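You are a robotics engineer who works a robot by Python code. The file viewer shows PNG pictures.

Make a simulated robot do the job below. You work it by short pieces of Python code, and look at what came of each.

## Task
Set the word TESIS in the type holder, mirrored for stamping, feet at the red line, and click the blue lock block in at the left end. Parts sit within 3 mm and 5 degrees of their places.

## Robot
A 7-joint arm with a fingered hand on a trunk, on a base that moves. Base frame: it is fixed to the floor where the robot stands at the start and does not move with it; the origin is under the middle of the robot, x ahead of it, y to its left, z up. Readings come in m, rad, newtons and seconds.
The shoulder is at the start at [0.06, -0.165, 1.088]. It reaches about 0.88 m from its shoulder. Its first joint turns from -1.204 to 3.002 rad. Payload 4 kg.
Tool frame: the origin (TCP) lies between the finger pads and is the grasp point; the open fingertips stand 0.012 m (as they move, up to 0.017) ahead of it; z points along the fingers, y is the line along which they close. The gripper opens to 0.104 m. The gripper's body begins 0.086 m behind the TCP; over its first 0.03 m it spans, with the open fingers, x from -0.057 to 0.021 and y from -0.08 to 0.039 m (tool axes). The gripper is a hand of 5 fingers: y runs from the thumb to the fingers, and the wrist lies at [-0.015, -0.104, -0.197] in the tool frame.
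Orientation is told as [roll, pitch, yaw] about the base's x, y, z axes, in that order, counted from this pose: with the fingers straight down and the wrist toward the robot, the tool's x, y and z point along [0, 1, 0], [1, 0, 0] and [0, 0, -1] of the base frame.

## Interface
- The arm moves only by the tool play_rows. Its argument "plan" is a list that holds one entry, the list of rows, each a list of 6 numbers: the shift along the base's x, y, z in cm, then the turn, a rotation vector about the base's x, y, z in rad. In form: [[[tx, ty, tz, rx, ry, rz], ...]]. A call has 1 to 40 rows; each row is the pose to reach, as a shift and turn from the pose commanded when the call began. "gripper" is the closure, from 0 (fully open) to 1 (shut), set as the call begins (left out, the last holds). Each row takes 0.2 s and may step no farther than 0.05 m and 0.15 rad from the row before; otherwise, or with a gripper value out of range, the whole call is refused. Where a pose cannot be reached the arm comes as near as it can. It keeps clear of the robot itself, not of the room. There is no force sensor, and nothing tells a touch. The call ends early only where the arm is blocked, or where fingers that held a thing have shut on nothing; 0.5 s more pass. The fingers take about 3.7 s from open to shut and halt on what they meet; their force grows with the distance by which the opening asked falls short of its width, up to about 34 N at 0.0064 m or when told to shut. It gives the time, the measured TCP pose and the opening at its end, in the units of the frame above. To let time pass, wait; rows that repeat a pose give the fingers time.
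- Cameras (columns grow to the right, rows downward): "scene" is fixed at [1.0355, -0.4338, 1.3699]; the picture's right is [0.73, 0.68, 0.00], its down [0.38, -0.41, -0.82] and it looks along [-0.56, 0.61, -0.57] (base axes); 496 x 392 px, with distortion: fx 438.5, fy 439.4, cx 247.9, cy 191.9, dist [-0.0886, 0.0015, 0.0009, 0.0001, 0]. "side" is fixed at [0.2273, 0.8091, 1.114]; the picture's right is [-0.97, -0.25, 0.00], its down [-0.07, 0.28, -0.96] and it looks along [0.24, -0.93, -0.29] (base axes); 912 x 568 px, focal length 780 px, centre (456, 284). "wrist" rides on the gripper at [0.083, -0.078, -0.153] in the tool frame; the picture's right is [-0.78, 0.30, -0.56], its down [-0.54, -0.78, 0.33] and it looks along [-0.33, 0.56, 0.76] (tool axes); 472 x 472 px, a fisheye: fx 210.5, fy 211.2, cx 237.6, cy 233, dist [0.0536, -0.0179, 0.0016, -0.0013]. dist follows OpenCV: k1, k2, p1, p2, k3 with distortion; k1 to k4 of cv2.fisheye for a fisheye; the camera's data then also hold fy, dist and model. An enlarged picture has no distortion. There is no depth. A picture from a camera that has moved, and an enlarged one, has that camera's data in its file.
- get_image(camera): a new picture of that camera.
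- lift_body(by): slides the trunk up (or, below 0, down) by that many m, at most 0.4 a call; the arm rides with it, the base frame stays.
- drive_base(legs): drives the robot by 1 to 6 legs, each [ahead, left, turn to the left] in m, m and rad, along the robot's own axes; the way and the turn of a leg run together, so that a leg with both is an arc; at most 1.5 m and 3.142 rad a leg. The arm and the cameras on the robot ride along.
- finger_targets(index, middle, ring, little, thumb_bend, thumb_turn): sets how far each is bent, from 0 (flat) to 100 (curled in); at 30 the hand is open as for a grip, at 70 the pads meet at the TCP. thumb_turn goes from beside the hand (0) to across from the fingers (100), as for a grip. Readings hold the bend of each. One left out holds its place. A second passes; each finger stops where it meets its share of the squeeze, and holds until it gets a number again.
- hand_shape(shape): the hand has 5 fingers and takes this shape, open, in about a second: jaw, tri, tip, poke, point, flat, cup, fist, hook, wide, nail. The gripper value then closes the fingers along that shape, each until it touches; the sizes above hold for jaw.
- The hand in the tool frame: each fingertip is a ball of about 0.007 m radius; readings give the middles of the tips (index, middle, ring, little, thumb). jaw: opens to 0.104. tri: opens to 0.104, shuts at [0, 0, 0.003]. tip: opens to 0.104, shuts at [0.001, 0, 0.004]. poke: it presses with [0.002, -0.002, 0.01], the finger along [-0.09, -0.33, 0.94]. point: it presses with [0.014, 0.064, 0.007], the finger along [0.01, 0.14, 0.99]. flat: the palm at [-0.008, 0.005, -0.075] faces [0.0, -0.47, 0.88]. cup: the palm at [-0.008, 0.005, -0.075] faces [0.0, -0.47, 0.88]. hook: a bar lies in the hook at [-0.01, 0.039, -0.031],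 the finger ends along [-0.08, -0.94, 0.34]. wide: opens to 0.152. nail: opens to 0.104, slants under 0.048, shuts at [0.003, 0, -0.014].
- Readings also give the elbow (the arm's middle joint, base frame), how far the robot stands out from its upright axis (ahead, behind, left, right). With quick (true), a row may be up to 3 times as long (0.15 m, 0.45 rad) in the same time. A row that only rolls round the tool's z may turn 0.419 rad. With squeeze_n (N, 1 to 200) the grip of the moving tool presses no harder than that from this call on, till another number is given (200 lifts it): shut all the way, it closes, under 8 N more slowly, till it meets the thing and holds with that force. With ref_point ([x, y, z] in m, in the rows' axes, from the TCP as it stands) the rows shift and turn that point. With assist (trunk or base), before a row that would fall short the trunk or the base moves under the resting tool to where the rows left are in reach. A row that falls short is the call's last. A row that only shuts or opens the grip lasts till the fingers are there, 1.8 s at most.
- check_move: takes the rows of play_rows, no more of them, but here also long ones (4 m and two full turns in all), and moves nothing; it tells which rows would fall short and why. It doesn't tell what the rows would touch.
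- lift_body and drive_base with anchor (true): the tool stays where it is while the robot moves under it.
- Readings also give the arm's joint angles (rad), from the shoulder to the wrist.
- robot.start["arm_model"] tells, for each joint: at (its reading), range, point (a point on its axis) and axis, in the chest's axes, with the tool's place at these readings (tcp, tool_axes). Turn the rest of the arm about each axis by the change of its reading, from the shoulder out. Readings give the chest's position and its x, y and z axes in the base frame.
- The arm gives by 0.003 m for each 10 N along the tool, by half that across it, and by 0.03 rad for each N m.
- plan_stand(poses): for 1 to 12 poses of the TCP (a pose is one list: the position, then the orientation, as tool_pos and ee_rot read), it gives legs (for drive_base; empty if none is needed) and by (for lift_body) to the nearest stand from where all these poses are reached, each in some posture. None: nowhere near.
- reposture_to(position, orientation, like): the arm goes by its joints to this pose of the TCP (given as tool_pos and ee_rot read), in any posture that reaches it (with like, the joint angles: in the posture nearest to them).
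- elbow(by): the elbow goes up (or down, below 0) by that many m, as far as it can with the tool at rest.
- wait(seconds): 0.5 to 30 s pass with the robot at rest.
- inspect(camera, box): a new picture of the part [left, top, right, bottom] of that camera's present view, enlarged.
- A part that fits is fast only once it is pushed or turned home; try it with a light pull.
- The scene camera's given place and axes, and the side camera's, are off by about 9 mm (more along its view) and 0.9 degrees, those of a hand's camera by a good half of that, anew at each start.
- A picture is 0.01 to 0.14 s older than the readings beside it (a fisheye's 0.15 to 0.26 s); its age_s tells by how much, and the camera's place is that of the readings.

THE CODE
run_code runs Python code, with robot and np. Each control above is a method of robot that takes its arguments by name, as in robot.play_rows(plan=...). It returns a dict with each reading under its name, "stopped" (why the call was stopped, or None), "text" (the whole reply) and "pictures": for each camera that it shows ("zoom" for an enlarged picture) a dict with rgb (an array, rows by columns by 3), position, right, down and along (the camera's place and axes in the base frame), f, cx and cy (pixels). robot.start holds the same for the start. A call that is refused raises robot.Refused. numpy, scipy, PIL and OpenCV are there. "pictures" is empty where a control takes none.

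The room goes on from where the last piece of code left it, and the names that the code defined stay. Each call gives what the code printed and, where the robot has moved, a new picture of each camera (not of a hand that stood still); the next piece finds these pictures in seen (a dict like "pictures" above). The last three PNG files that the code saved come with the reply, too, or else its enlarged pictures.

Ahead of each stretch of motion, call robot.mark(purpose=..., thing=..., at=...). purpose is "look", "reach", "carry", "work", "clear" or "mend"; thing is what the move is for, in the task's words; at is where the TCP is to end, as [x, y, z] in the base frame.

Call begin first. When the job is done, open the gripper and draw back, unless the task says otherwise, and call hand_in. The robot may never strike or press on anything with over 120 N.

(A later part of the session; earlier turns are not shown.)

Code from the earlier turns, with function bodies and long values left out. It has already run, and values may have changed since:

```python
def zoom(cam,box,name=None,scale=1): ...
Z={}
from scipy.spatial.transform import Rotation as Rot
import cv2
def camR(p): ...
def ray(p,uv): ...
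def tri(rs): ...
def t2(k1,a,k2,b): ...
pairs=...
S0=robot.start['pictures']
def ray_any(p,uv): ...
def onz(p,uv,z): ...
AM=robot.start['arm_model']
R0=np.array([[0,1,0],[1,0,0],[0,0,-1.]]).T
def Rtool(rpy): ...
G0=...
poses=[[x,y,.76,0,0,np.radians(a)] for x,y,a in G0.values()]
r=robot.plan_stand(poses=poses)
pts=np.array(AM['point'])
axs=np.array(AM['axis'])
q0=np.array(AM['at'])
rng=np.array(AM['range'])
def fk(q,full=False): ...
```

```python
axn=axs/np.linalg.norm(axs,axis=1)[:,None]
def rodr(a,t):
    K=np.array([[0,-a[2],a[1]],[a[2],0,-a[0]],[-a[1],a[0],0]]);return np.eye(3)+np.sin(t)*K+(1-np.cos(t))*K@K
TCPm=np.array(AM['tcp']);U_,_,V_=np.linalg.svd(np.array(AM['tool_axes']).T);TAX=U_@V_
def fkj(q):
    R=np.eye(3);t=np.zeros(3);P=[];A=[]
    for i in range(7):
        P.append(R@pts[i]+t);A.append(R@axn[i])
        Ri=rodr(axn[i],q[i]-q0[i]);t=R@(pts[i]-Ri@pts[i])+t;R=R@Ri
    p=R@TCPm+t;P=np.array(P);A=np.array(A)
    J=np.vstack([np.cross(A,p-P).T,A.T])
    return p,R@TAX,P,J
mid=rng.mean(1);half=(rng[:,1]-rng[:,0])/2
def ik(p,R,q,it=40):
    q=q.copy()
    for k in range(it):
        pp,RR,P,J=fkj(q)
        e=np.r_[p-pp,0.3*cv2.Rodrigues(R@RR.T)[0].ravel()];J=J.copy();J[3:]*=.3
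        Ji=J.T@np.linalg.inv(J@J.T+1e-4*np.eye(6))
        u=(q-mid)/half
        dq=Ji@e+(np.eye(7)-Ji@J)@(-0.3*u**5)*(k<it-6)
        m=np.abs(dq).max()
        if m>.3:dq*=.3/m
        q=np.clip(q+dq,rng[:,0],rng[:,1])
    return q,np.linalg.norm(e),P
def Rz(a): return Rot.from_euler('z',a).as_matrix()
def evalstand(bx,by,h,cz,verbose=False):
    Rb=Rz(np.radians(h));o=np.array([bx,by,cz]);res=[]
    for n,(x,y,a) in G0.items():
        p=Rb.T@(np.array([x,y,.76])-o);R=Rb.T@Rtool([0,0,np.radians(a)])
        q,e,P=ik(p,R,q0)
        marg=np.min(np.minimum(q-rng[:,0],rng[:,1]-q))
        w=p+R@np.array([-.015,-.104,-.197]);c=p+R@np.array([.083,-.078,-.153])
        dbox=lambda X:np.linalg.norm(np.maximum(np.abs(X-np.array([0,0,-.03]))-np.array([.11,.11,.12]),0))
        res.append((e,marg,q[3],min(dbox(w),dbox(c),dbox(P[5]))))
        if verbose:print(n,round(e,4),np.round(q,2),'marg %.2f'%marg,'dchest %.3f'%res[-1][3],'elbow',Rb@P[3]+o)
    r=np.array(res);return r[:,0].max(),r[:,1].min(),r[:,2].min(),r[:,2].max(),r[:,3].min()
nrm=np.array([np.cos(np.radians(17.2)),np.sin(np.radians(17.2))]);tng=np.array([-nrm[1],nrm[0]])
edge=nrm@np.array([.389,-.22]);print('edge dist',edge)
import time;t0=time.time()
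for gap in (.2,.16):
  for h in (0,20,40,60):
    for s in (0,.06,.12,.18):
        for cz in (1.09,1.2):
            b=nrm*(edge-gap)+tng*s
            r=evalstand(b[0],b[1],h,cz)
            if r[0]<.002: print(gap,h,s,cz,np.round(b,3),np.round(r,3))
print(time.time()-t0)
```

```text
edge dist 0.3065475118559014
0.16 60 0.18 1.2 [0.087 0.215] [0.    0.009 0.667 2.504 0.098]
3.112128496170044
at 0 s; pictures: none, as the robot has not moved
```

```python
for st in [(.087,.215,60,1.2),(.087,.215,30,1.15),(.1,.16,20,1.1),(.15,.0,0,1.09),(.15,.0,20,1.09),(.15,.0,40,1.09),(.12,.1,40,1.09)]:
    print(st);evalstand(*st,verbose=True)
```

```text
(0.087, 0.215, 60, 1.2)
T 0.0 [ 2.67  2.19 -2.18  0.67  1.59 -1.37 -1.63] marg 0.30 dchest 0.555 elbow [ 0.4671 -0.022   1.0318]
E 0.0 [ 0.38  1.62 -1.27  1.53  1.05 -1.11  2.45] marg 0.56 dchest 0.476 elbow [0.5542 0.0206 1.2017]
S1 0.0 [ 1.41  2.03 -2.35  1.87  0.19 -0.08  1.21] marg 0.22 dchest 0.336 elbow [ 0.4553 -0.0908  1.2094]
I 0.0 [-0.06  1.79 -1.64  1.51  1.4   0.78  0.43] marg 0.77 dchest 0.425 elbow [0.5479 0.0188 1.2563]
S2 0.0 [ 0.52  1.7  -1.49  1.78  0.24 -0.57  2.06] marg 0.73 dchest 0.414 elbow [0.5452 0.0067 1.2225]
B 0.0 [ 0.63  1.77 -1.73  1.97  0.61 -1.04  2.69] marg 0.32 dchest 0.363 elbow [ 0.532  -0.0105  1.2398]
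h1 0.0 [-0.4   1.28 -1.19  2.5  -0.48 -1.67  2.41] marg 0.01 dchest 0.124 elbow [ 0.5145 -0.0082  1.0921]
h2 0.0 [-0.6   0.86 -0.68  2.49 -0.48 -1.7   1.88] marg 0.02 dchest 0.098 elbow [ 0.4136 -0.042   1.0016]
(0.087, 0.215, 30, 1.15)
T 0.0 [ 0.51  1.07 -0.38  0.84  1.77 -1.25 -1.39] marg 0.76 dchest 0.506 elbow [ 0.4522 -0.1017  1.0133]
E 0.065 [-1.15  2.45  0.27  1.47  1.46 -0.98  2.45] marg 0.00 dchest 0.462 elbow [0.5412 0.0452 1.2416]
S1 0.0 [ 0.05  1.39 -0.54  1.92  1.07 -0.55  0.24] marg 0.60 dchest 0.301 elbow [ 0.4034 -0.1733  1.0829]
I 0.0 [ 0.54  1.62 -1.2   1.64  2.19 -0.35 -0.86] marg 0.68 dchest 0.373 elbow [ 0.3953 -0.1864  1.1534]
S2 0.0308 [-1.15  2.32  0.32  1.73  0.53 -0.54  2.06] marg 0.00 dchest 0.396 elbow [0.5342 0.0049 1.2303]
B 0.0 [-1.14  2.16  0.29  1.96  0.88 -1.13  2.58] marg 0.02 dchest 0.335 elbow [ 0.5167 -0.0467  1.2152]
h1 0.0581 [-0.35  0.98 -0.78  2.51 -0.33 -1.58  1.48] marg 0.00 dchest 0.061 elbow [ 0.308  -0.1617  0.9581]
h2 0.3294 [-1.15  2.57  0.52  2.51  0.45 -1.82  3.  ] marg 0.00 dchest 0.069 elbow [0.5427 0.0881 1.2537]
(0.1, 0.16, 20, 1.1)
T 0.1231 [-1.15  2.18  0.6   1.11  2.86 -0.78 -1.56] marg 0.00 dchest 0.465 elbow [ 0.4839 -0.1625  1.169 ]
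E 0.0859 [-1.15  2.57  0.56  1.45  1.48 -1.21  2.4 ] marg 0.00 dchest 0.462 elbow [ 0.5267 -0.0434  1.2043]
S1 0.0 [-1.07  2.29  0.39  1.97  0.51 -0.26  1.41] marg 0.08 dchest 0.290 elbow [ 0.4943 -0.1338  1.1956]
I 0.0 [ 0.17  1.19 -0.3   1.78  1.35 -0.92 -0.29] marg 0.73 dchest 0.333 elbow [ 0.3569 -0.2516  0.9739]
S2 0.0418 [-1.15  2.57  0.54  1.71  0.84 -0.63  1.85] marg 0.00 dchest 0.396 elbow [ 0.5267 -0.0437  1.2041]
B 0.0079 [-1.15  2.47  0.52  1.97  1.1  -1.23  2.55] marg 0.00 dchest 0.330 elbow [ 0.5201 -0.0759  1.1963]
h1 0.2775 [-1.15  2.57  0.64  2.51  0.51 -1.72  2.75] marg 0.00 dchest 0.057 elbow [ 0.5266 -0.0423  1.2054]
h2 0.3298 [-1.15  2.57  0.88  2.51  0.74 -1.78  2.87] marg 0.00 dchest 0.070 elbow [ 0.5259 -0.0395  1.2091]
(0.15, 0.0, 0, 1.09)
T 0.2171 [-1.15  2.57  0.86  1.31  2.64 -0.53 -1.08] marg 0.00 dchest 0.422 elbow [ 0.482  -0.3332  1.1991]
E 0.3858 [-1.15  2.57  1.    1.52  1.45 -1.49  2.68] marg 0.00 dchest 0.441 elbow [ 0.4819 -0.3319  1.2012]
S1 0.2476 [-1.15  2.57  0.94  1.92  0.74 -0.58  1.4 ] marg 0.00 dchest 0.268 elbow [ 0.482  -0.3326  1.2   ]
I 0.1106 [-1.15  2.57  0.75  1.83  0.97 -0.29  0.99] marg 0.00 dchest 0.303 elbow [ 0.4819 -0.3347  1.1969]
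S2 0.3865 [-1.15  2.57  1.02  1.75  0.87 -1.01  1.92] marg 0.00 dchest 0.375 elbow [ 0.4819 -0.3317  1.2016]
B 0.3091 [-1.15  2.57  1.02  1.9   1.24 -1.51  2.72] marg 0.00 dchest 0.309 elbow [ 0.4819 -0.3318  1.2015]
h1 0.5591 [-1.15  2.57  1.17  2.51  1.   -1.97  3.  ] marg 0.00 dchest 0.053 elbow [ 0.4815 -0.3306  1.2041]
h2 0.588 [-1.15  2.57  1.26  2.51  1.13 -1.93  3.  ] marg 0.00 dchest 0.128 elbow [ 0.4811 -0.3301  1.206 ]
(0.15, 0.0, 20, 1.09)
T 0.093 [-1.15  2.32  0.67  1.45  2.64 -0.45 -1.09] marg 0.00 dchest 0.391 elbow [ 0.5548 -0.2803  1.1751]
E 0.204 [-1.15  2.57  0.83  1.46  1.53 -1.44  2.61] marg 0.00 dchest 0.462 elbow [ 0.5761 -0.2     1.1983]
S1 0.0678 [-1.15  2.57  0.7   1.99  0.62 -0.57  1.62] marg 0.00 dchest 0.293 elbow [ 0.5764 -0.2015  1.1963]
I 0.0 [-1.07  2.34  0.44  2.01  0.55 -0.3   1.41] marg 0.08 dchest 0.283 elbow [ 0.5508 -0.2778  1.1916]
S2 0.2 [-1.15  2.57  0.85  1.7   0.94 -0.94  1.9 ] marg 0.00 dchest 0.398 elbow [ 0.576  -0.1998  1.1987]
B 0.1405 [-1.15  2.57  0.84  1.91  1.3  -1.45  2.73] marg 0.00 dchest 0.329 elbow [ 0.5761 -0.1999  1.1985]
h1 0.4012 [-1.15  2.57  1.08  2.51  0.99 -1.84  3.  ] marg 0.00 dchest 0.064 elbow [ 0.5751 -0.1978  1.2027]
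h2 0.4406 [-1.15  2.57  1.17  2.48  1.09 -1.82  3.  ] marg 0.00 dchest 0.108 elbow [ 0.5746 -0.1973  1.2043]
(0.15, 0.0, 40, 1.09)
T 0.0 [ 0.14  1.33 -0.31  1.6   1.7  -0.87 -0.64] marg 0.91 dchest 0.379 elbow [ 0.5343 -0.3179  1.0093]
E 0.0225 [-1.15  2.57  0.49  1.59  1.62 -1.3   2.66] marg 0.00 dchest 0.433 elbow [ 0.6209 -0.0462  1.1934]
S1 0.0 [-1.03  2.26  0.38  2.17  0.42 -0.62  1.79] marg 0.13 dchest 0.273 elbow [ 0.6169 -0.1542  1.1909]
I 0.0 [ 0.17  1.65 -0.69  2.15  0.85 -0.54  0.76] marg 0.36 dchest 0.259 elbow [ 0.5271 -0.3378  1.1076]
S2 0.0134 [-1.15  2.52  0.55  1.82  0.9  -0.89  2.06] marg 0.00 dchest 0.372 elbow [ 0.6233 -0.0612  1.1906]
B 0.0 [-1.15  2.46  0.55  2.06  1.29 -1.38  2.85] marg 0.00 dchest 0.303 elbow [ 0.6253 -0.0794  1.1869]
h1 0.2657 [-1.15  2.57  0.99  2.51  1.04 -1.78  3.  ] marg 0.00 dchest 0.090 elbow [ 0.6177 -0.041   1.2011]
h2 0.3084 [-1.15  2.57  1.06  2.4   1.11 -1.71  3.  ] marg 0.00 dchest 0.130 elbow [ 0.6172 -0.0406  1.2023]
(0.12, 0.1, 40, 1.09)
T 0.0 [ 0.55  1.56 -0.96  1.4   2.28 -0.78 -1.14] marg 0.59 dchest 0.430 elbow [ 0.5022 -0.2336  1.0819]
E 0.0 [-1.08  2.35  0.35  1.66  1.47 -1.24  2.57] marg 0.07 dchest 0.430 elbow [ 0.5924 -0.0239  1.1891]
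S1 0.0 [-0.04  1.47 -0.37  2.17  0.81 -0.76  0.74] marg 0.34 dchest 0.258 elbow [ 0.4989 -0.2335  1.0499]
I 0.0 [ 0.31  1.87 -1.03  2.02  1.37 -0.18  0.23] marg 0.50 dchest 0.297 elbow [ 0.468  -0.2484  1.1758]
S2 0.0 [-1.04  2.27  0.37  1.91  0.76 -0.79  1.98] marg 0.11 dchest 0.364 elbow [ 0.5879 -0.0518  1.1892]
B 0.0 [-0.98  2.16  0.32  2.15  1.08 -1.35  2.7 ] marg 0.17 dchest 0.297 elbow [ 0.5793 -0.089   1.1846]
h1 0.2651 [-1.15  2.57  0.73  2.51  0.8  -1.8   3.  ] marg 0.00 dchest 0.049 elbow [0.5894 0.0568 1.1968]
h2 0.2528 [-1.15  2.57  0.93  2.51  0.97 -1.76  3.  ] marg 0.00 dchest 0.088 elbow [0.5881 0.0586 1.1999]
at 0 s; pictures: none, as the robot has not moved
```

```python
seeds=[np.array([0.0,1.0,-0.4,1.8,0.8,-0.8,0.5]),np.array([-0.5,0.8,-0.3,2.0,0,-1.2,1.5]),np.array([0.5,1.1,-0.4,1.0,1.7,-1.2,-1.2])]
dbox=lambda X:np.linalg.norm(np.maximum(np.abs(X-np.array([0,0,-.03]))-np.array([.11,.11,.12]),0))
def evalstand(bx,by,h,cz,verbose=False):
    Rb=Rz(np.radians(h));o=np.array([bx,by,cz]);res=[]
    for n,(x,y,a) in G0.items():
        p=Rb.T@(np.array([x,y,.76 if n[0]!='h' else .785])-o);R=Rb.T@Rtool([0,0,np.radians(a)])
        best=None
        for s in seeds:
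            q,e,P=ik(p,R,s,30)
            marg=np.min(np.minimum(q-rng[:,0],rng[:,1]-q))
            sc=marg-100*e
            if best is None or sc>best[0]:best=(sc,q,e,P,marg)
        sc,q,e,P,marg=best
        w=p+R@np.array([-.015,-.104,-.197]);c=p+R@np.array([.083,-.078,-.153])
        res.append((e,marg,q[3],min(dbox(w),dbox(c),dbox(P[5]))))
        if verbose:print(n,round(e,4),np.round(q,2),'marg %.2f'%marg,'dchest %.3f'%res[-1][3],'elbow',Rb@P[3]+o)
    r=np.array(res);return r[:,0].max(),r[:,1].min(),r[:,2].min(),r[:,2].max(),r[:,3].min()
t0=time.time();out=[]
for bx in (0.0,.04,.08,.12):
  for by in (0,.05,.1):
    for h in (30,45,60,75):
        for cz in (1.09,1.17):
            r=evalstand(bx,by,h,cz)
            if r[0]<.002: out.append((bx,by,h,cz)+r)
out.sort(key=lambda r:-r[5])
for o in out[:30]:print(np.round(o,3))
print(time.time()-t0)
```

```text
[ 0.04   0.    30.     1.17   0.     0.205  0.705  2.165  0.179]
[ 0.04   0.05  30.     1.17   0.     0.199  0.689  2.295  0.155]
[ 0.08   0.    30.     1.17   0.     0.185  0.988  2.2    0.145]
[ 0.     0.    45.     1.17   0.     0.182  0.505  2.245  0.202]
[ 0.08   0.05  30.     1.17   0.     0.175  1.008  2.334  0.121]
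[ 0.12   0.    30.     1.17   0.     0.164  1.195  2.219  0.112]
[ 0.12   0.05  30.     1.17   0.     0.159  1.241  2.355  0.089]
[ 0.     0.05  45.     1.17   0.     0.152  0.428  2.361  0.168]
[ 0.     0.    60.     1.17   0.     0.15   0.63   2.363  0.178]
[ 0.04   0.    45.     1.17   0.     0.122  0.902  2.29   0.175]
[ 0.12   0.    45.     1.17   0.     0.113  1.366  2.327  0.12 ]
[ 0.04   0.    60.     1.17   0.     0.108  0.969  2.405  0.152]
[ 0.04   0.1   30.     1.17   0.     0.105  0.627  2.408  0.131]
[ 0.04   0.05  45.     1.17   0.     0.104  0.864  2.409  0.14 ]
[ 0.08   0.    45.     1.17   0.     0.1    1.159  2.317  0.147]
[ 0.08   0.    60.     1.17   0.     0.085  1.209  2.429  0.132]
[ 0.12   0.    60.     1.17   0.     0.081  1.407  2.433  0.113]
[ 0.08   0.05  45.     1.17   0.     0.074  1.129  2.44   0.113]
[ 0.     0.    30.     1.09   0.     0.064  0.489  2.236  0.21 ]
[ 0.08   0.    30.     1.09   0.     0.063  1.145  2.33   0.14 ]
[ 0.12   0.05  45.     1.17   0.     0.063  1.338  2.45   0.087]
[ 0.08   0.1   30.     1.17   0.     0.063  0.966  2.45   0.098]
[ 0.     0.1   45.     1.17   0.     0.057  0.138  2.457  0.14 ]
[ 0.     0.    75.     1.17   0.     0.056  0.567  2.457  0.168]
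[ 0.     0.05  60.     1.17   0.     0.05   0.526  2.464  0.149]
[ 0.     0.05  30.     1.09   0.     0.047  0.464  2.374  0.185]
[ 0.12   0.    30.     1.09   0.     0.046  1.335  2.35   0.106]
[ 0.12   0.1   30.     1.17   0.     0.04   1.206  2.474  0.067]
[ 0.04   0.    30.     1.09   0.     0.036  0.906  2.291  0.175]
[ 0.     0.    45.     1.09   0.     0.015  0.764  2.379  0.199]
10.494441032409668
at 0 s; pictures: none, as the robot has not moved
```

```python
cur_p=np.array(robot.start['tool_pos']);cur_R=Rtool(robot.start['ee_rot'])
def emu(stand,seq):
    bx,by,h,dz=stand;Rb=Rz(np.radians(h));rows=[]
    for x,y,z,a in seq:
        p=Rb.T@(np.array([x,y,z])-np.array([bx,by,dz]));R=Rb.T@Rtool([0,0,np.radians(a)])
        rows.append(list((p-cur_p)*100)+list(Rot.from_matrix(R@cur_R.T).as_rotvec()))
    return robot.check_move(plan=[rows])
def seq_for(n,hn):
    x,y,a=G0[n];hx,hy,ha=G0[hn]
    return [(x,y,.83,a),(x,y,.755,a),(x,y,.83,a),(hx,hy,.84,ha),(hx,hy,.78,ha),(hx,hy,.84,ha)]
for st in [(.06,.02,28,.1),(.07,.03,20,.1),(.05,.03,35,.1)]:
    print(st)
    print(emu(st,seq_for('T','h1')+seq_for('E','h1')+seq_for('S2','h1'))['text'])
    print(emu(st,seq_for('I','h1')+seq_for('S1','h2')+seq_for('B','h2'))['text'])
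    evalstand(st[0],st[1],st[2],1.0875+st[3],True)
```

```text
(0.06, 0.02, 28, 0.1)
would fall short: row 1, 2, 3, 4, 5, 6, 7, 8, 9, 10, 11, 12, 13, 14, 15, 16, 17, 18 (row 1: joint 1, 5 at its end (1 is at the shoulder); short by 0.055 m and 0.122 rad; another posture of the arm reaches the last pose; with assist the robot looks for a place from which the rows are in reach)
fingertips at the last pose, as now bent (base frame): [[0.417, -0.006, 0.738], [0.413, -0.022, 0.737], [0.408, -0.038, 0.741], [0.401, -0.052, 0.76], [0.304, 0.024, 0.739]]
would fall short: row 2, 3, 4, 5, 6, 7, 8, 9, 10, 11, 12, 13, 14, 15, 16, 17, 18 (row 2: joint 1 at its end (1 is at the shoulder); short by 0.058 m and 0.0 rad; another posture of the arm reaches the last pose; with assist the robot looks for a place from which the rows are in reach)
fingertips at the last pose, as now bent (base frame): [[0.442, 0.07, 0.738], [0.437, 0.053, 0.737], [0.432, 0.037, 0.741], [0.426, 0.023, 0.76], [0.328, 0.1, 0.739]]
T 0.0 [ 0.81  0.74 -0.69  0.79  1.57 -1.06 -1.14] marg 0.76 dchest 0.489 elbow [ 0.4673 -0.1955  1.0217]
E 0.0 [ 0.8   0.12 -0.27  0.84 -0.36 -1.69  1.67] marg 0.32 dchest 0.532 elbow [ 0.4305 -0.0071  0.9659]
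S1 0.0 [ 0.5   0.69 -0.71  1.63  0.68 -0.98  0.24] marg 0.88 dchest 0.380 elbow [ 0.4107 -0.2094  0.9576]
I 0.0 [ 0.37  0.96 -0.6   1.59  1.05 -0.81 -0.08] marg 0.93 dchest 0.376 elbow [ 0.3955 -0.2934  1.0053]
S2 0.0 [ 0.72  0.38 -0.74  1.23  0.24 -1.17  0.87] marg 0.78 dchest 0.470 elbow [ 0.4387 -0.0917  0.9579]
B 0.0 [ 0.36  0.11 -0.2   1.54 -0.47 -1.77  1.33] marg 0.23 dchest 0.402 elbow [ 0.3268 -0.06    0.8791]
h1 0.0 [-0.13  0.03 -0.7   2.19 -0.59 -1.65  0.82] marg 0.33 dchest 0.157 elbow [ 0.1607 -0.1078  0.8488]
h2 0.0 [ 0.01 -0.1  -0.82  1.97 -0.64 -1.7   0.92] marg 0.30 dchest 0.180 elbow [ 0.1804 -0.0433  0.8514]
(0.07, 0.03, 20, 0.1)
would fall short: row 1, 2, 3, 4, 5, 6, 7, 8, 9, 10, 11, 12, 13, 14, 15, 16, 17, 18 (row 1: joint 1, 5 at its end (1 is at the shoulder); short by 0.071 m and 0.175 rad; another posture of the arm reaches the last pose; with assist the robot looks for a place from which the rows are in reach)
fingertips at the last pose, as now bent (base frame): [[0.401, 0.047, 0.738], [0.4, 0.03, 0.737], [0.397, 0.013, 0.741], [0.392, -0.002, 0.76], [0.285, 0.06, 0.739]]
would fall short: row 2, 3, 4, 5, 6, 7, 8, 9, 10, 11, 12, 13, 14, 15, 16, 17, 18 (row 2: joint 1 at its end (1 is at the shoulder); short by 0.074 m and 0.0 rad; another posture of the arm reaches the last pose; with assist the robot looks for a place from which the rows are in reach)
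fingertips at the last pose, as now bent (base frame): [[0.415, 0.125, 0.738], [0.413, 0.108, 0.737], [0.41, 0.091, 0.741], [0.406, 0.077, 0.76], [0.299, 0.139, 0.739]]
T 0.0 [ 0.91  0.59 -0.77  0.73  1.53 -1.08 -1.16] marg 0.69 dchest 0.487 elbow [ 0.4648 -0.1873  1.0214]
E 0.0 [ 0.85  0.02 -0.42  0.76 -0.31 -1.66  1.71] marg 0.34 dchest 0.533 elbow [ 0.4323 -0.0089  0.9783]
S1 0.0 [ 0.57  0.56 -0.8   1.59  0.67 -1.01  0.19] marg 0.92 dchest 0.378 elbow [ 0.4005 -0.2026  0.9486]
I 0.0 [ 0.5   0.82 -0.69  1.56  1.02 -0.88 -0.14] marg 0.96 dchest 0.375 elbow [ 0.3838 -0.2846  0.9853]
S2 0.0 [ 0.77  0.25 -0.82  1.17  0.22 -1.15  0.84] marg 0.66 dchest 0.470 elbow [ 0.4319 -0.0865  0.9588]
B 0.0 [ 0.4   0.04 -0.33  1.5  -0.48 -1.76  1.33] marg 0.25 dchest 0.402 elbow [ 0.3249 -0.059   0.8825]
h1 0.0 [-0.13  0.01 -0.81  2.16 -0.6  -1.63  0.79] marg 0.35 dchest 0.140 elbow [ 0.1496 -0.1027  0.8488]
h2 0.0 [ 0.03 -0.11 -0.96  1.95 -0.62 -1.7   0.93] marg 0.29 dchest 0.154 elbow [ 0.1824 -0.0443  0.8523]
(0.05, 0.03, 35, 0.1)
would fall short: row 1, 2, 3, 4, 5, 6, 7, 8, 9, 10, 11, 12, 13, 14, 15, 16, 17, 18 (row 1: joint 1, 5 at its end (1 is at the shoulder); short by 0.04 m and 0.07 rad; another posture of the arm reaches the last pose; with assist the robot looks for a place from which the rows are in reach)
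fingertips at the last pose, as now bent (base frame): [[0.416, -0.071, 0.738], [0.409, -0.086, 0.737], [0.402, -0.102, 0.741], [0.394, -0.115, 0.76], [0.307, -0.027, 0.739]]
would fall short: row 2, 4, 5, 6, 7, 8, 9, 10, 11, 12, 13, 14, 15, 16, 17, 18 (row 2: joint 1 at its end (1 is at the shoulder); short by 0.035 m and 0.0 rad; another posture of the arm reaches the last pose; with assist the robot looks for a place from which the rows are in reach)
fingertips at the last pose, as now bent (base frame): [[0.449, 0.001, 0.738], [0.443, -0.015, 0.737], [0.436, -0.03, 0.741], [0.427, -0.043, 0.76], [0.34, 0.045, 0.739]]
T 0.0 [ 0.69  0.88 -0.58  0.81  1.64 -1.06 -1.17] marg 0.77 dchest 0.497 elbow [ 0.4658 -0.1871  1.0262]
E 0.0 [ 0.71  0.25 -0.15  0.95 -0.36 -1.71  1.63] marg 0.29 dchest 0.528 elbow [ 0.4267 -0.0016  0.9518]
S1 0.0 [ 0.38  0.84 -0.6   1.67  0.73 -0.92  0.28] marg 0.84 dchest 0.373 elbow [ 0.4159 -0.2119  0.9766]
I 0.0 [ 0.19  1.13 -0.49  1.6   1.16 -0.69 -0.06] marg 0.91 dchest 0.379 elbow [ 0.4036 -0.2905  1.0419]
S2 0.0 [ 0.65  0.55 -0.66  1.31  0.29 -1.17  0.89] marg 0.84 dchest 0.464 elbow [ 0.4433 -0.0951  0.9612]
B 0.0 [ 0.3   0.24 -0.11  1.61 -0.38 -1.8   1.36] marg 0.21 dchest 0.396 elbow [ 0.3334 -0.0677  0.8788]
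h1 0.0 [-0.12  0.18 -0.64  2.26 -0.5  -1.71  0.94] marg 0.26 dchest 0.160 elbow [ 0.1998 -0.1231  0.852 ]
h2 0.0 [-0.04 -0.06 -0.68  2.06 -0.64 -1.69  0.9 ] marg 0.31 dchest 0.192 elbow [ 0.1736 -0.0401  0.849 ]
at 0 s; pictures: scene, wrist, side
```

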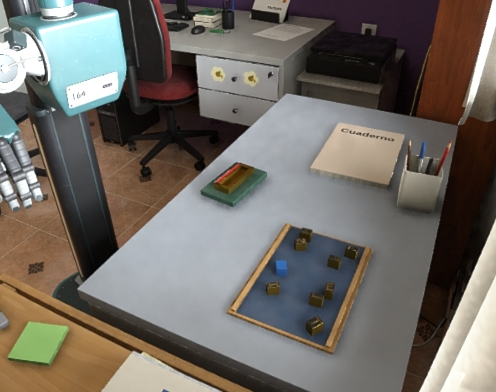

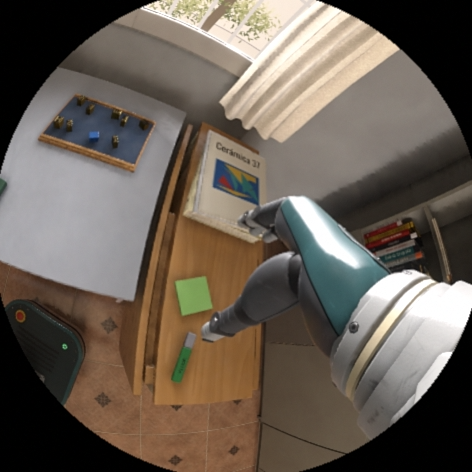

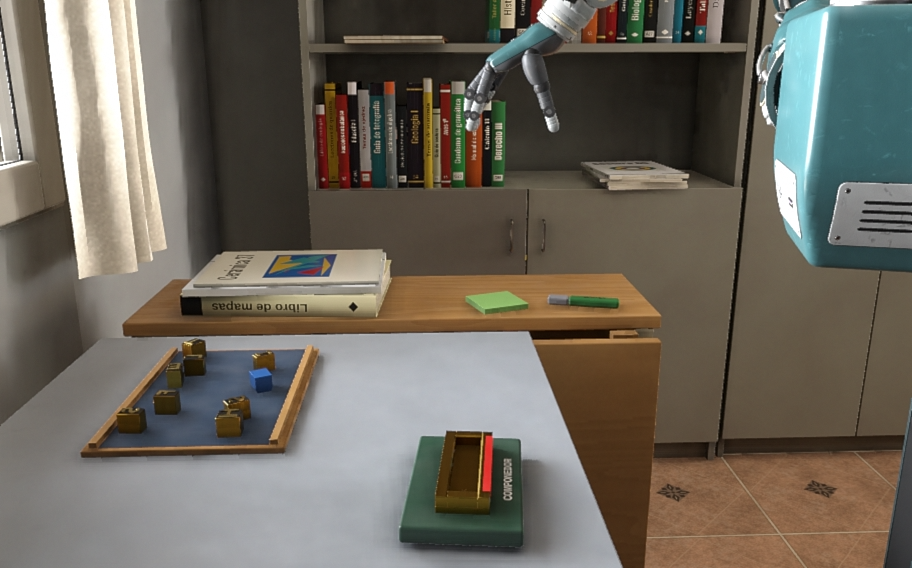

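```python
def selfmotion(p,R,qs):
    q,e,P=ik(p,R,qs,60);out=[(q,P)]
    for sgn in (1,-1):
        qq=q.copy();prev=None;L=[]
        for k in range(80):
            pp,RR,P,J=fkj(qq);n=np.linalg.svd(J)[2][-1]
            if prev is None: n=n*np.sign(n[0])*sgn
            elif n@prev<0:n=-n
            prev=n;qq=qq+.1*n
            for _ in range(3):
                pp,RR,P,J=fkj(qq);qq=qq+np.linalg.pinv(J)@np.r_[p-pp,cv2.Rodrigues(R@RR.T)[0].ravel()]
            if (qq<rng[:,0]).any() or (qq>rng[:,1]).any():break
            L.append((qq.copy(),P))
        out=out+L if sgn==1 else L[::-1]+out
    return out
st=(.07,.02,30,1.17);Rb=Rz(np.radians(st[2]));o=np.array([st[0],st[1],st[3]])
for n,(x,y,a) in G0.items():
    p=Rb.T@(np.array([x,y,.76 if n[0]!='h' else .785])-o);R=Rb.T@Rtool([0,0,np.radians(a)])
    L=selfmotion(p,R,seeds[0]);print(n)
    for q,P in L[::5]:print('   ',np.round(q,2),np.round(Rb@P[3]+o,3))
r=emu((.06,.02,28,.1),[(.6,0,.9,20)]);print(r.keys())
```

```text
T
    [ 1.59  0.28  2.56  0.95 -1.56 -1.07 -2.14] [ 0.535 -0.02   1.161]
    [ 1.48  0.16  2.25  0.95 -1.25 -1.24 -2.11] [0.523 0.014 1.127]
    [ 1.33  0.08  1.94  0.95 -0.94 -1.39 -2.02] [0.508 0.032 1.085]
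    [ 1.18  0.05  1.62  0.95 -0.63 -1.52 -1.9 ] [0.491 0.034 1.04 ]
    [ 1.02  0.07  1.31  0.95 -0.32 -1.59 -1.75] [0.475 0.018 0.998]
    [ 0.87  0.13  1.    0.95  0.   -1.62 -1.59] [ 0.461 -0.011  0.964]
    [ 0.75  0.23  0.7   0.95  0.33 -1.59 -1.42] [ 0.452 -0.053  0.943]
    [ 0.66  0.37  0.4   0.95  0.65 -1.51 -1.27] [ 0.448 -0.1    0.936]
    [ 0.62  0.53  0.09  0.95  0.96 -1.39 -1.15] [ 0.45  -0.148  0.945]
    [ 0.64  0.69 -0.24  0.95  1.25 -1.24 -1.07] [ 0.458 -0.188  0.969]
    [ 0.72  0.82 -0.59  0.95  1.53 -1.09 -1.04] [ 0.47  -0.214  1.002]
    [ 0.85  0.91 -0.96  0.95  1.79 -0.95 -1.06] [ 0.482 -0.228  1.035]
    [ 1.03  0.96 -1.32  0.95  2.05 -0.84 -1.11] [ 0.494 -0.23   1.067]
    [ 1.21  0.97 -1.68  0.95  2.32 -0.75 -1.2 ] [ 0.505 -0.225  1.095]
    [ 1.38  0.94 -2.02  0.95  2.61 -0.68 -1.33] [ 0.515 -0.214  1.121]
E
    [ 1.59  0.33 -2.51  0.99  1.62 -1.23  2.35] [ 0.534 -0.015  1.161]
    [ 1.47  0.44 -2.17  0.99  1.34 -1.39  2.34] [ 0.537 -0.047  1.129]
    [ 1.32  0.5  -1.82  0.99  1.06 -1.54  2.28] [ 0.532 -0.069  1.091]
    [ 1.16  0.51 -1.47  0.99  0.79 -1.66  2.19] [ 0.52 -0.08  1.05]
    [ 1.    0.47 -1.12  0.99  0.51 -1.75  2.07] [ 0.503 -0.078  1.012]
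    [ 0.87  0.39 -0.79  0.99  0.2  -1.8   1.92] [ 0.48  -0.065  0.977]
    [ 0.78  0.27 -0.47  0.99 -0.12 -1.81  1.76] [ 0.455 -0.04   0.949]
    [ 0.73  0.13 -0.17  0.99 -0.44 -1.77  1.6 ] [ 0.43  -0.005  0.933]
    [ 0.73 -0.03  0.13  0.99 -0.76 -1.67  1.46] [0.407 0.037 0.93 ]
    [ 0.77 -0.19  0.45  0.99 -1.07 -1.54  1.36] [0.39  0.08  0.943]
    [ 0.87 -0.32  0.78  0.99 -1.36 -1.38  1.3 ] [0.381 0.119 0.97 ]
S1
    [ 0.42 -0.38  0.59  1.72 -0.04 -1.46 -0.91] [0.269 0.083 0.885]
    [ 0.3  -0.15  0.32  1.72  0.15 -1.44 -0.64] [0.282 0.008 0.854]
    [ 0.25  0.11  0.07  1.72  0.33 -1.37 -0.36] [ 0.311 -0.073  0.849]
    [ 0.27  0.38 -0.19  1.72  0.5  -1.26 -0.09] [ 0.352 -0.145  0.87 ]
    [ 0.36  0.62 -0.47  1.72  0.62 -1.11  0.16] [ 0.398 -0.198  0.914]
    [ 0.54  0.8  -0.8   1.72  0.71 -0.97  0.38] [ 0.439 -0.225  0.967]
    [ 0.78  0.91 -1.15  1.72  0.75 -0.83  0.57] [ 0.471 -0.233  1.018]
    [ 1.04  0.95 -1.51  1.72  0.76 -0.71  0.75] [ 0.495 -0.227  1.065]
    [ 1.3   0.93 -1.87  1.72  0.73 -0.6   0.95] [ 0.513 -0.212  1.108]
    [ 1.53  0.86 -2.2   1.72  0.66 -0.49  1.2 ] [ 0.528 -0.187  1.151]
    [ 1.7   0.75 -2.46  1.72  0.5  -0.4   1.52] [ 0.536 -0.154  1.189]
I
    [ 1.77  0.01  2.56  1.68 -0.98 -0.96 -2.43] [0.5   0.065 1.221]
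    [ 1.59 -0.19  2.29  1.68 -0.84 -1.18 -2.24] [0.469 0.12  1.166]
    [ 1.38 -0.32  1.99  1.68 -0.68 -1.36 -2.04] [0.435 0.148 1.1  ]
    [ 1.14 -0.38  1.69  1.68 -0.5  -1.5  -1.83] [0.401 0.15  1.034]
    [ 0.9  -0.37  1.38  1.68 -0.3  -1.59 -1.61] [0.37  0.129 0.972]
    [ 0.67 -0.3   1.08  1.68 -0.09 -1.64 -1.37] [0.345 0.087 0.917]
    [ 0.47 -0.16  0.81  1.68  0.14 -1.63 -1.12] [0.326 0.026 0.876]
    [ 0.31  0.04  0.56  1.68  0.37 -1.56 -0.86] [ 0.318 -0.05   0.853]
    [ 0.2   0.27  0.32  1.68  0.59 -1.43 -0.62] [ 0.324 -0.134  0.856]
    [ 0.14  0.54  0.09  1.68  0.78 -1.25 -0.39] [ 0.342 -0.212  0.886]
    [ 0.16  0.8  -0.18  1.68  0.94 -1.04 -0.19] [ 0.372 -0.272  0.938]
    [ 0.28  1.02 -0.5   1.68  1.04 -0.83 -0.02] [ 0.403 -0.303  0.997]
    [ 0.51  1.15 -0.86  1.68  1.1  -0.67  0.1 ] [ 0.428 -0.311  1.045]
    [ 0.79  1.21 -1.24  1.68  1.13 -0.56  0.2 ] [ 0.446 -0.31   1.08 ]
    [ 1.09  1.23 -1.62  1.68  1.14 -0.46  0.29] [ 0.46  -0.303  1.109]
    [ 1.38  1.2  -1.99  1.68  1.13 -0.36  0.41] [ 0.474 -0.292  1.137]
    [ 1.63  1.14 -2.34  1.68  1.05 -0.25  0.61] [ 0.489 -0.274  1.167]
    [ 1.77  1.06 -2.56  1.68  0.82 -0.16  0.93] [ 0.5   -0.254  1.191]
S2
    [ 0.61 -0.37  0.51  1.34 -0.55 -1.1  -0.04] [0.318 0.106 0.918]
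    [ 0.53 -0.16  0.19  1.34 -0.36 -1.2   0.19] [0.34  0.047 0.891]
    [ 0.52  0.06 -0.11  1.34 -0.15 -1.26  0.43] [ 0.374 -0.014  0.887]
    [ 0.58  0.28 -0.42  1.34  0.07 -1.27  0.68] [ 0.415 -0.067  0.906]
    [ 0.71  0.46 -0.74  1.34  0.27 -1.24  0.91] [ 0.456 -0.103  0.944]
    [ 0.89  0.58 -1.09  1.34  0.44 -1.16  1.12] [ 0.49  -0.121  0.992]
    [ 1.1   0.63 -1.46  1.34  0.59 -1.07  1.31] [ 0.516 -0.122  1.043]
    [ 1.32  0.62 -1.83  1.34  0.73 -0.95  1.48] [ 0.533 -0.108  1.095]
    [ 1.52  0.54 -2.19  1.34  0.86 -0.81  1.67] [ 0.541 -0.078  1.145]
    [ 1.68  0.39 -2.54  1.34  0.97 -0.63  1.87] [ 0.537 -0.033  1.191]
B
    [ 1.73  0.48 -2.53  1.64  1.23 -1.2   2.63] [ 0.54  -0.066  1.204]
    [ 1.55  0.64 -2.22  1.64  1.05 -1.42  2.53] [ 0.541 -0.115  1.154]
    [ 1.32  0.73 -1.88  1.64  0.88 -1.59  2.41] [ 0.53  -0.147  1.101]
    [ 1.08  0.76 -1.53  1.64  0.7  -1.72  2.28] [ 0.511 -0.165  1.049]
    [ 0.84  0.72 -1.19  1.64  0.5  -1.83  2.12] [ 0.485 -0.17   0.999]
    [ 0.64  0.62 -0.87  1.64  0.26 -1.9   1.93] [ 0.451 -0.162  0.95 ]
    [ 0.48  0.47 -0.59  1.64 -0.   -1.93  1.7 ] [ 0.411 -0.138  0.906]
    [ 0.38  0.28 -0.34  1.64 -0.28 -1.9   1.46] [ 0.366 -0.098  0.873]
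    [ 0.33  0.06 -0.1   1.64 -0.56 -1.8   1.23] [ 0.322 -0.043  0.856]
    [ 0.33 -0.18  0.14  1.64 -0.82 -1.64  1.03] [0.284 0.024 0.86 ]
h1
    [-0.42 -0.38 -0.48  2.25 -0.83 -1.37  0.43] [ 0.039 -0.028  0.878]
    [-0.25 -0.11 -0.62  2.25 -0.71 -1.6   0.67] [ 0.121 -0.082  0.84 ]
    [-0.05  0.12 -0.78  2.25 -0.54 -1.79  0.93] [ 0.213 -0.116  0.831]
    [ 0.17  0.3  -0.98  2.25 -0.34 -1.92  1.2 ] [ 0.301 -0.13   0.847]
    [ 0.41  0.41 -1.21  2.25 -0.13 -1.98  1.48] [ 0.377 -0.128  0.881]
    [ 0.66  0.47 -1.45  2.25  0.09 -1.99  1.76] [ 0.438 -0.112  0.927]
    [ 0.93  0.47 -1.7   2.25  0.29 -1.94  2.02] [ 0.485 -0.084  0.982]
    [ 1.19  0.41 -1.95  2.25  0.48 -1.84  2.28] [ 0.516 -0.045  1.047]
    [ 1.45  0.27 -2.19  2.25  0.65 -1.69  2.53] [0.524 0.007 1.119]
    [ 1.67  0.08 -2.39  2.25  0.78 -1.48  2.76] [0.502 0.069 1.191]
    [ 1.87 -0.17 -2.56  2.25  0.87 -1.23  3.  ] [0.447 0.131 1.252]
h2
    [-0.25 -0.39 -0.62  2.03 -0.91 -1.48  0.63] [0.08  0.002 0.866]
    [-0.05 -0.17 -0.78  2.03 -0.72 -1.71  0.84] [ 0.166 -0.031  0.837]
    [ 0.16  0.02 -0.95  2.03 -0.5  -1.88  1.09] [ 0.255 -0.048  0.837]
    [ 0.39  0.14 -1.15  2.03 -0.25 -1.98  1.36] [ 0.335 -0.05   0.86 ]
dict_keys(['stopped', 'text', 'every row is in reach', 'fingertips at the last pose, as now bent (base frame)', 'pictures'])
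at 0 s; pictures: scene, wrist, side
```

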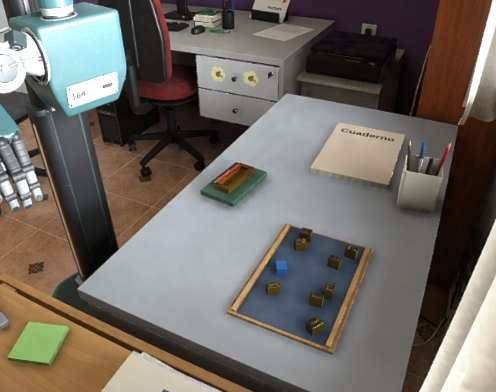

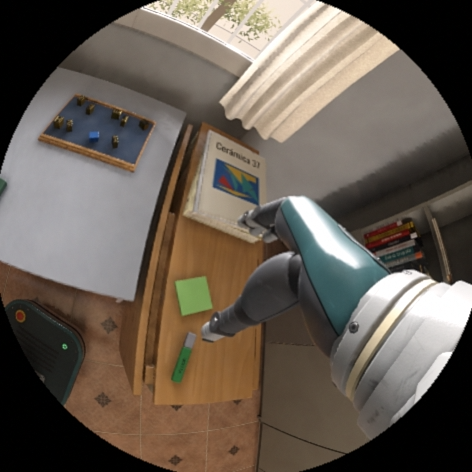

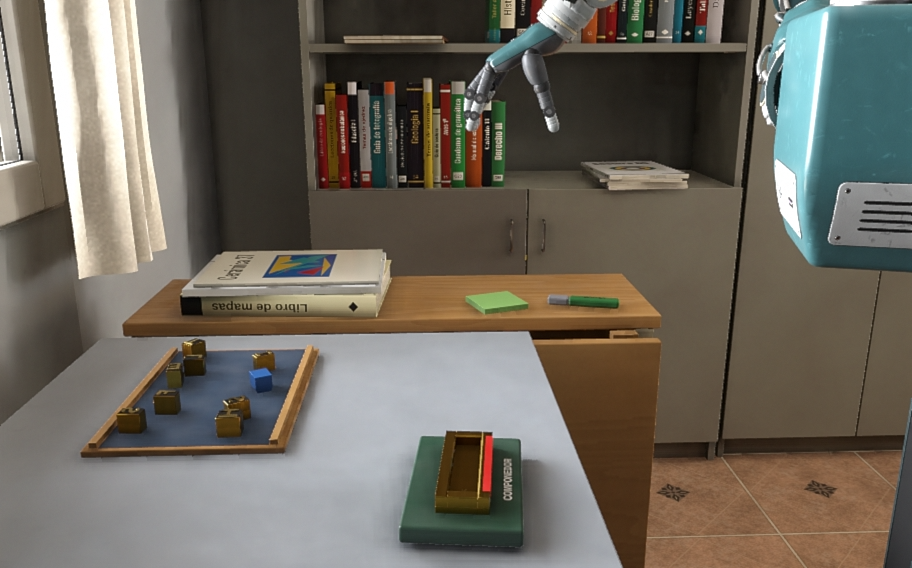

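```python
Z['w0a']=zoom('wrist',[84,104,154,174],'a.png',2)
Z['w0b']=zoom('wrist',[48,92,100,144],'b.png',2)
Z['w0c']=zoom('wrist',[170,195,325,350],'c.png',2)
```

```text
3.84 times; it has an f, cx and cy of its own (472, 472, 3) 808.5 816.2 698.6
3.18 times; it has an f, cx and cy of its own (472, 472, 3) 668.7 1004.8 779.9
2.65 times; it has an f, cx and cy of its own (472, 472, 3) 556.8 202.9 109.6
at 0 s; pictures: a.png, b.png, c.png
```

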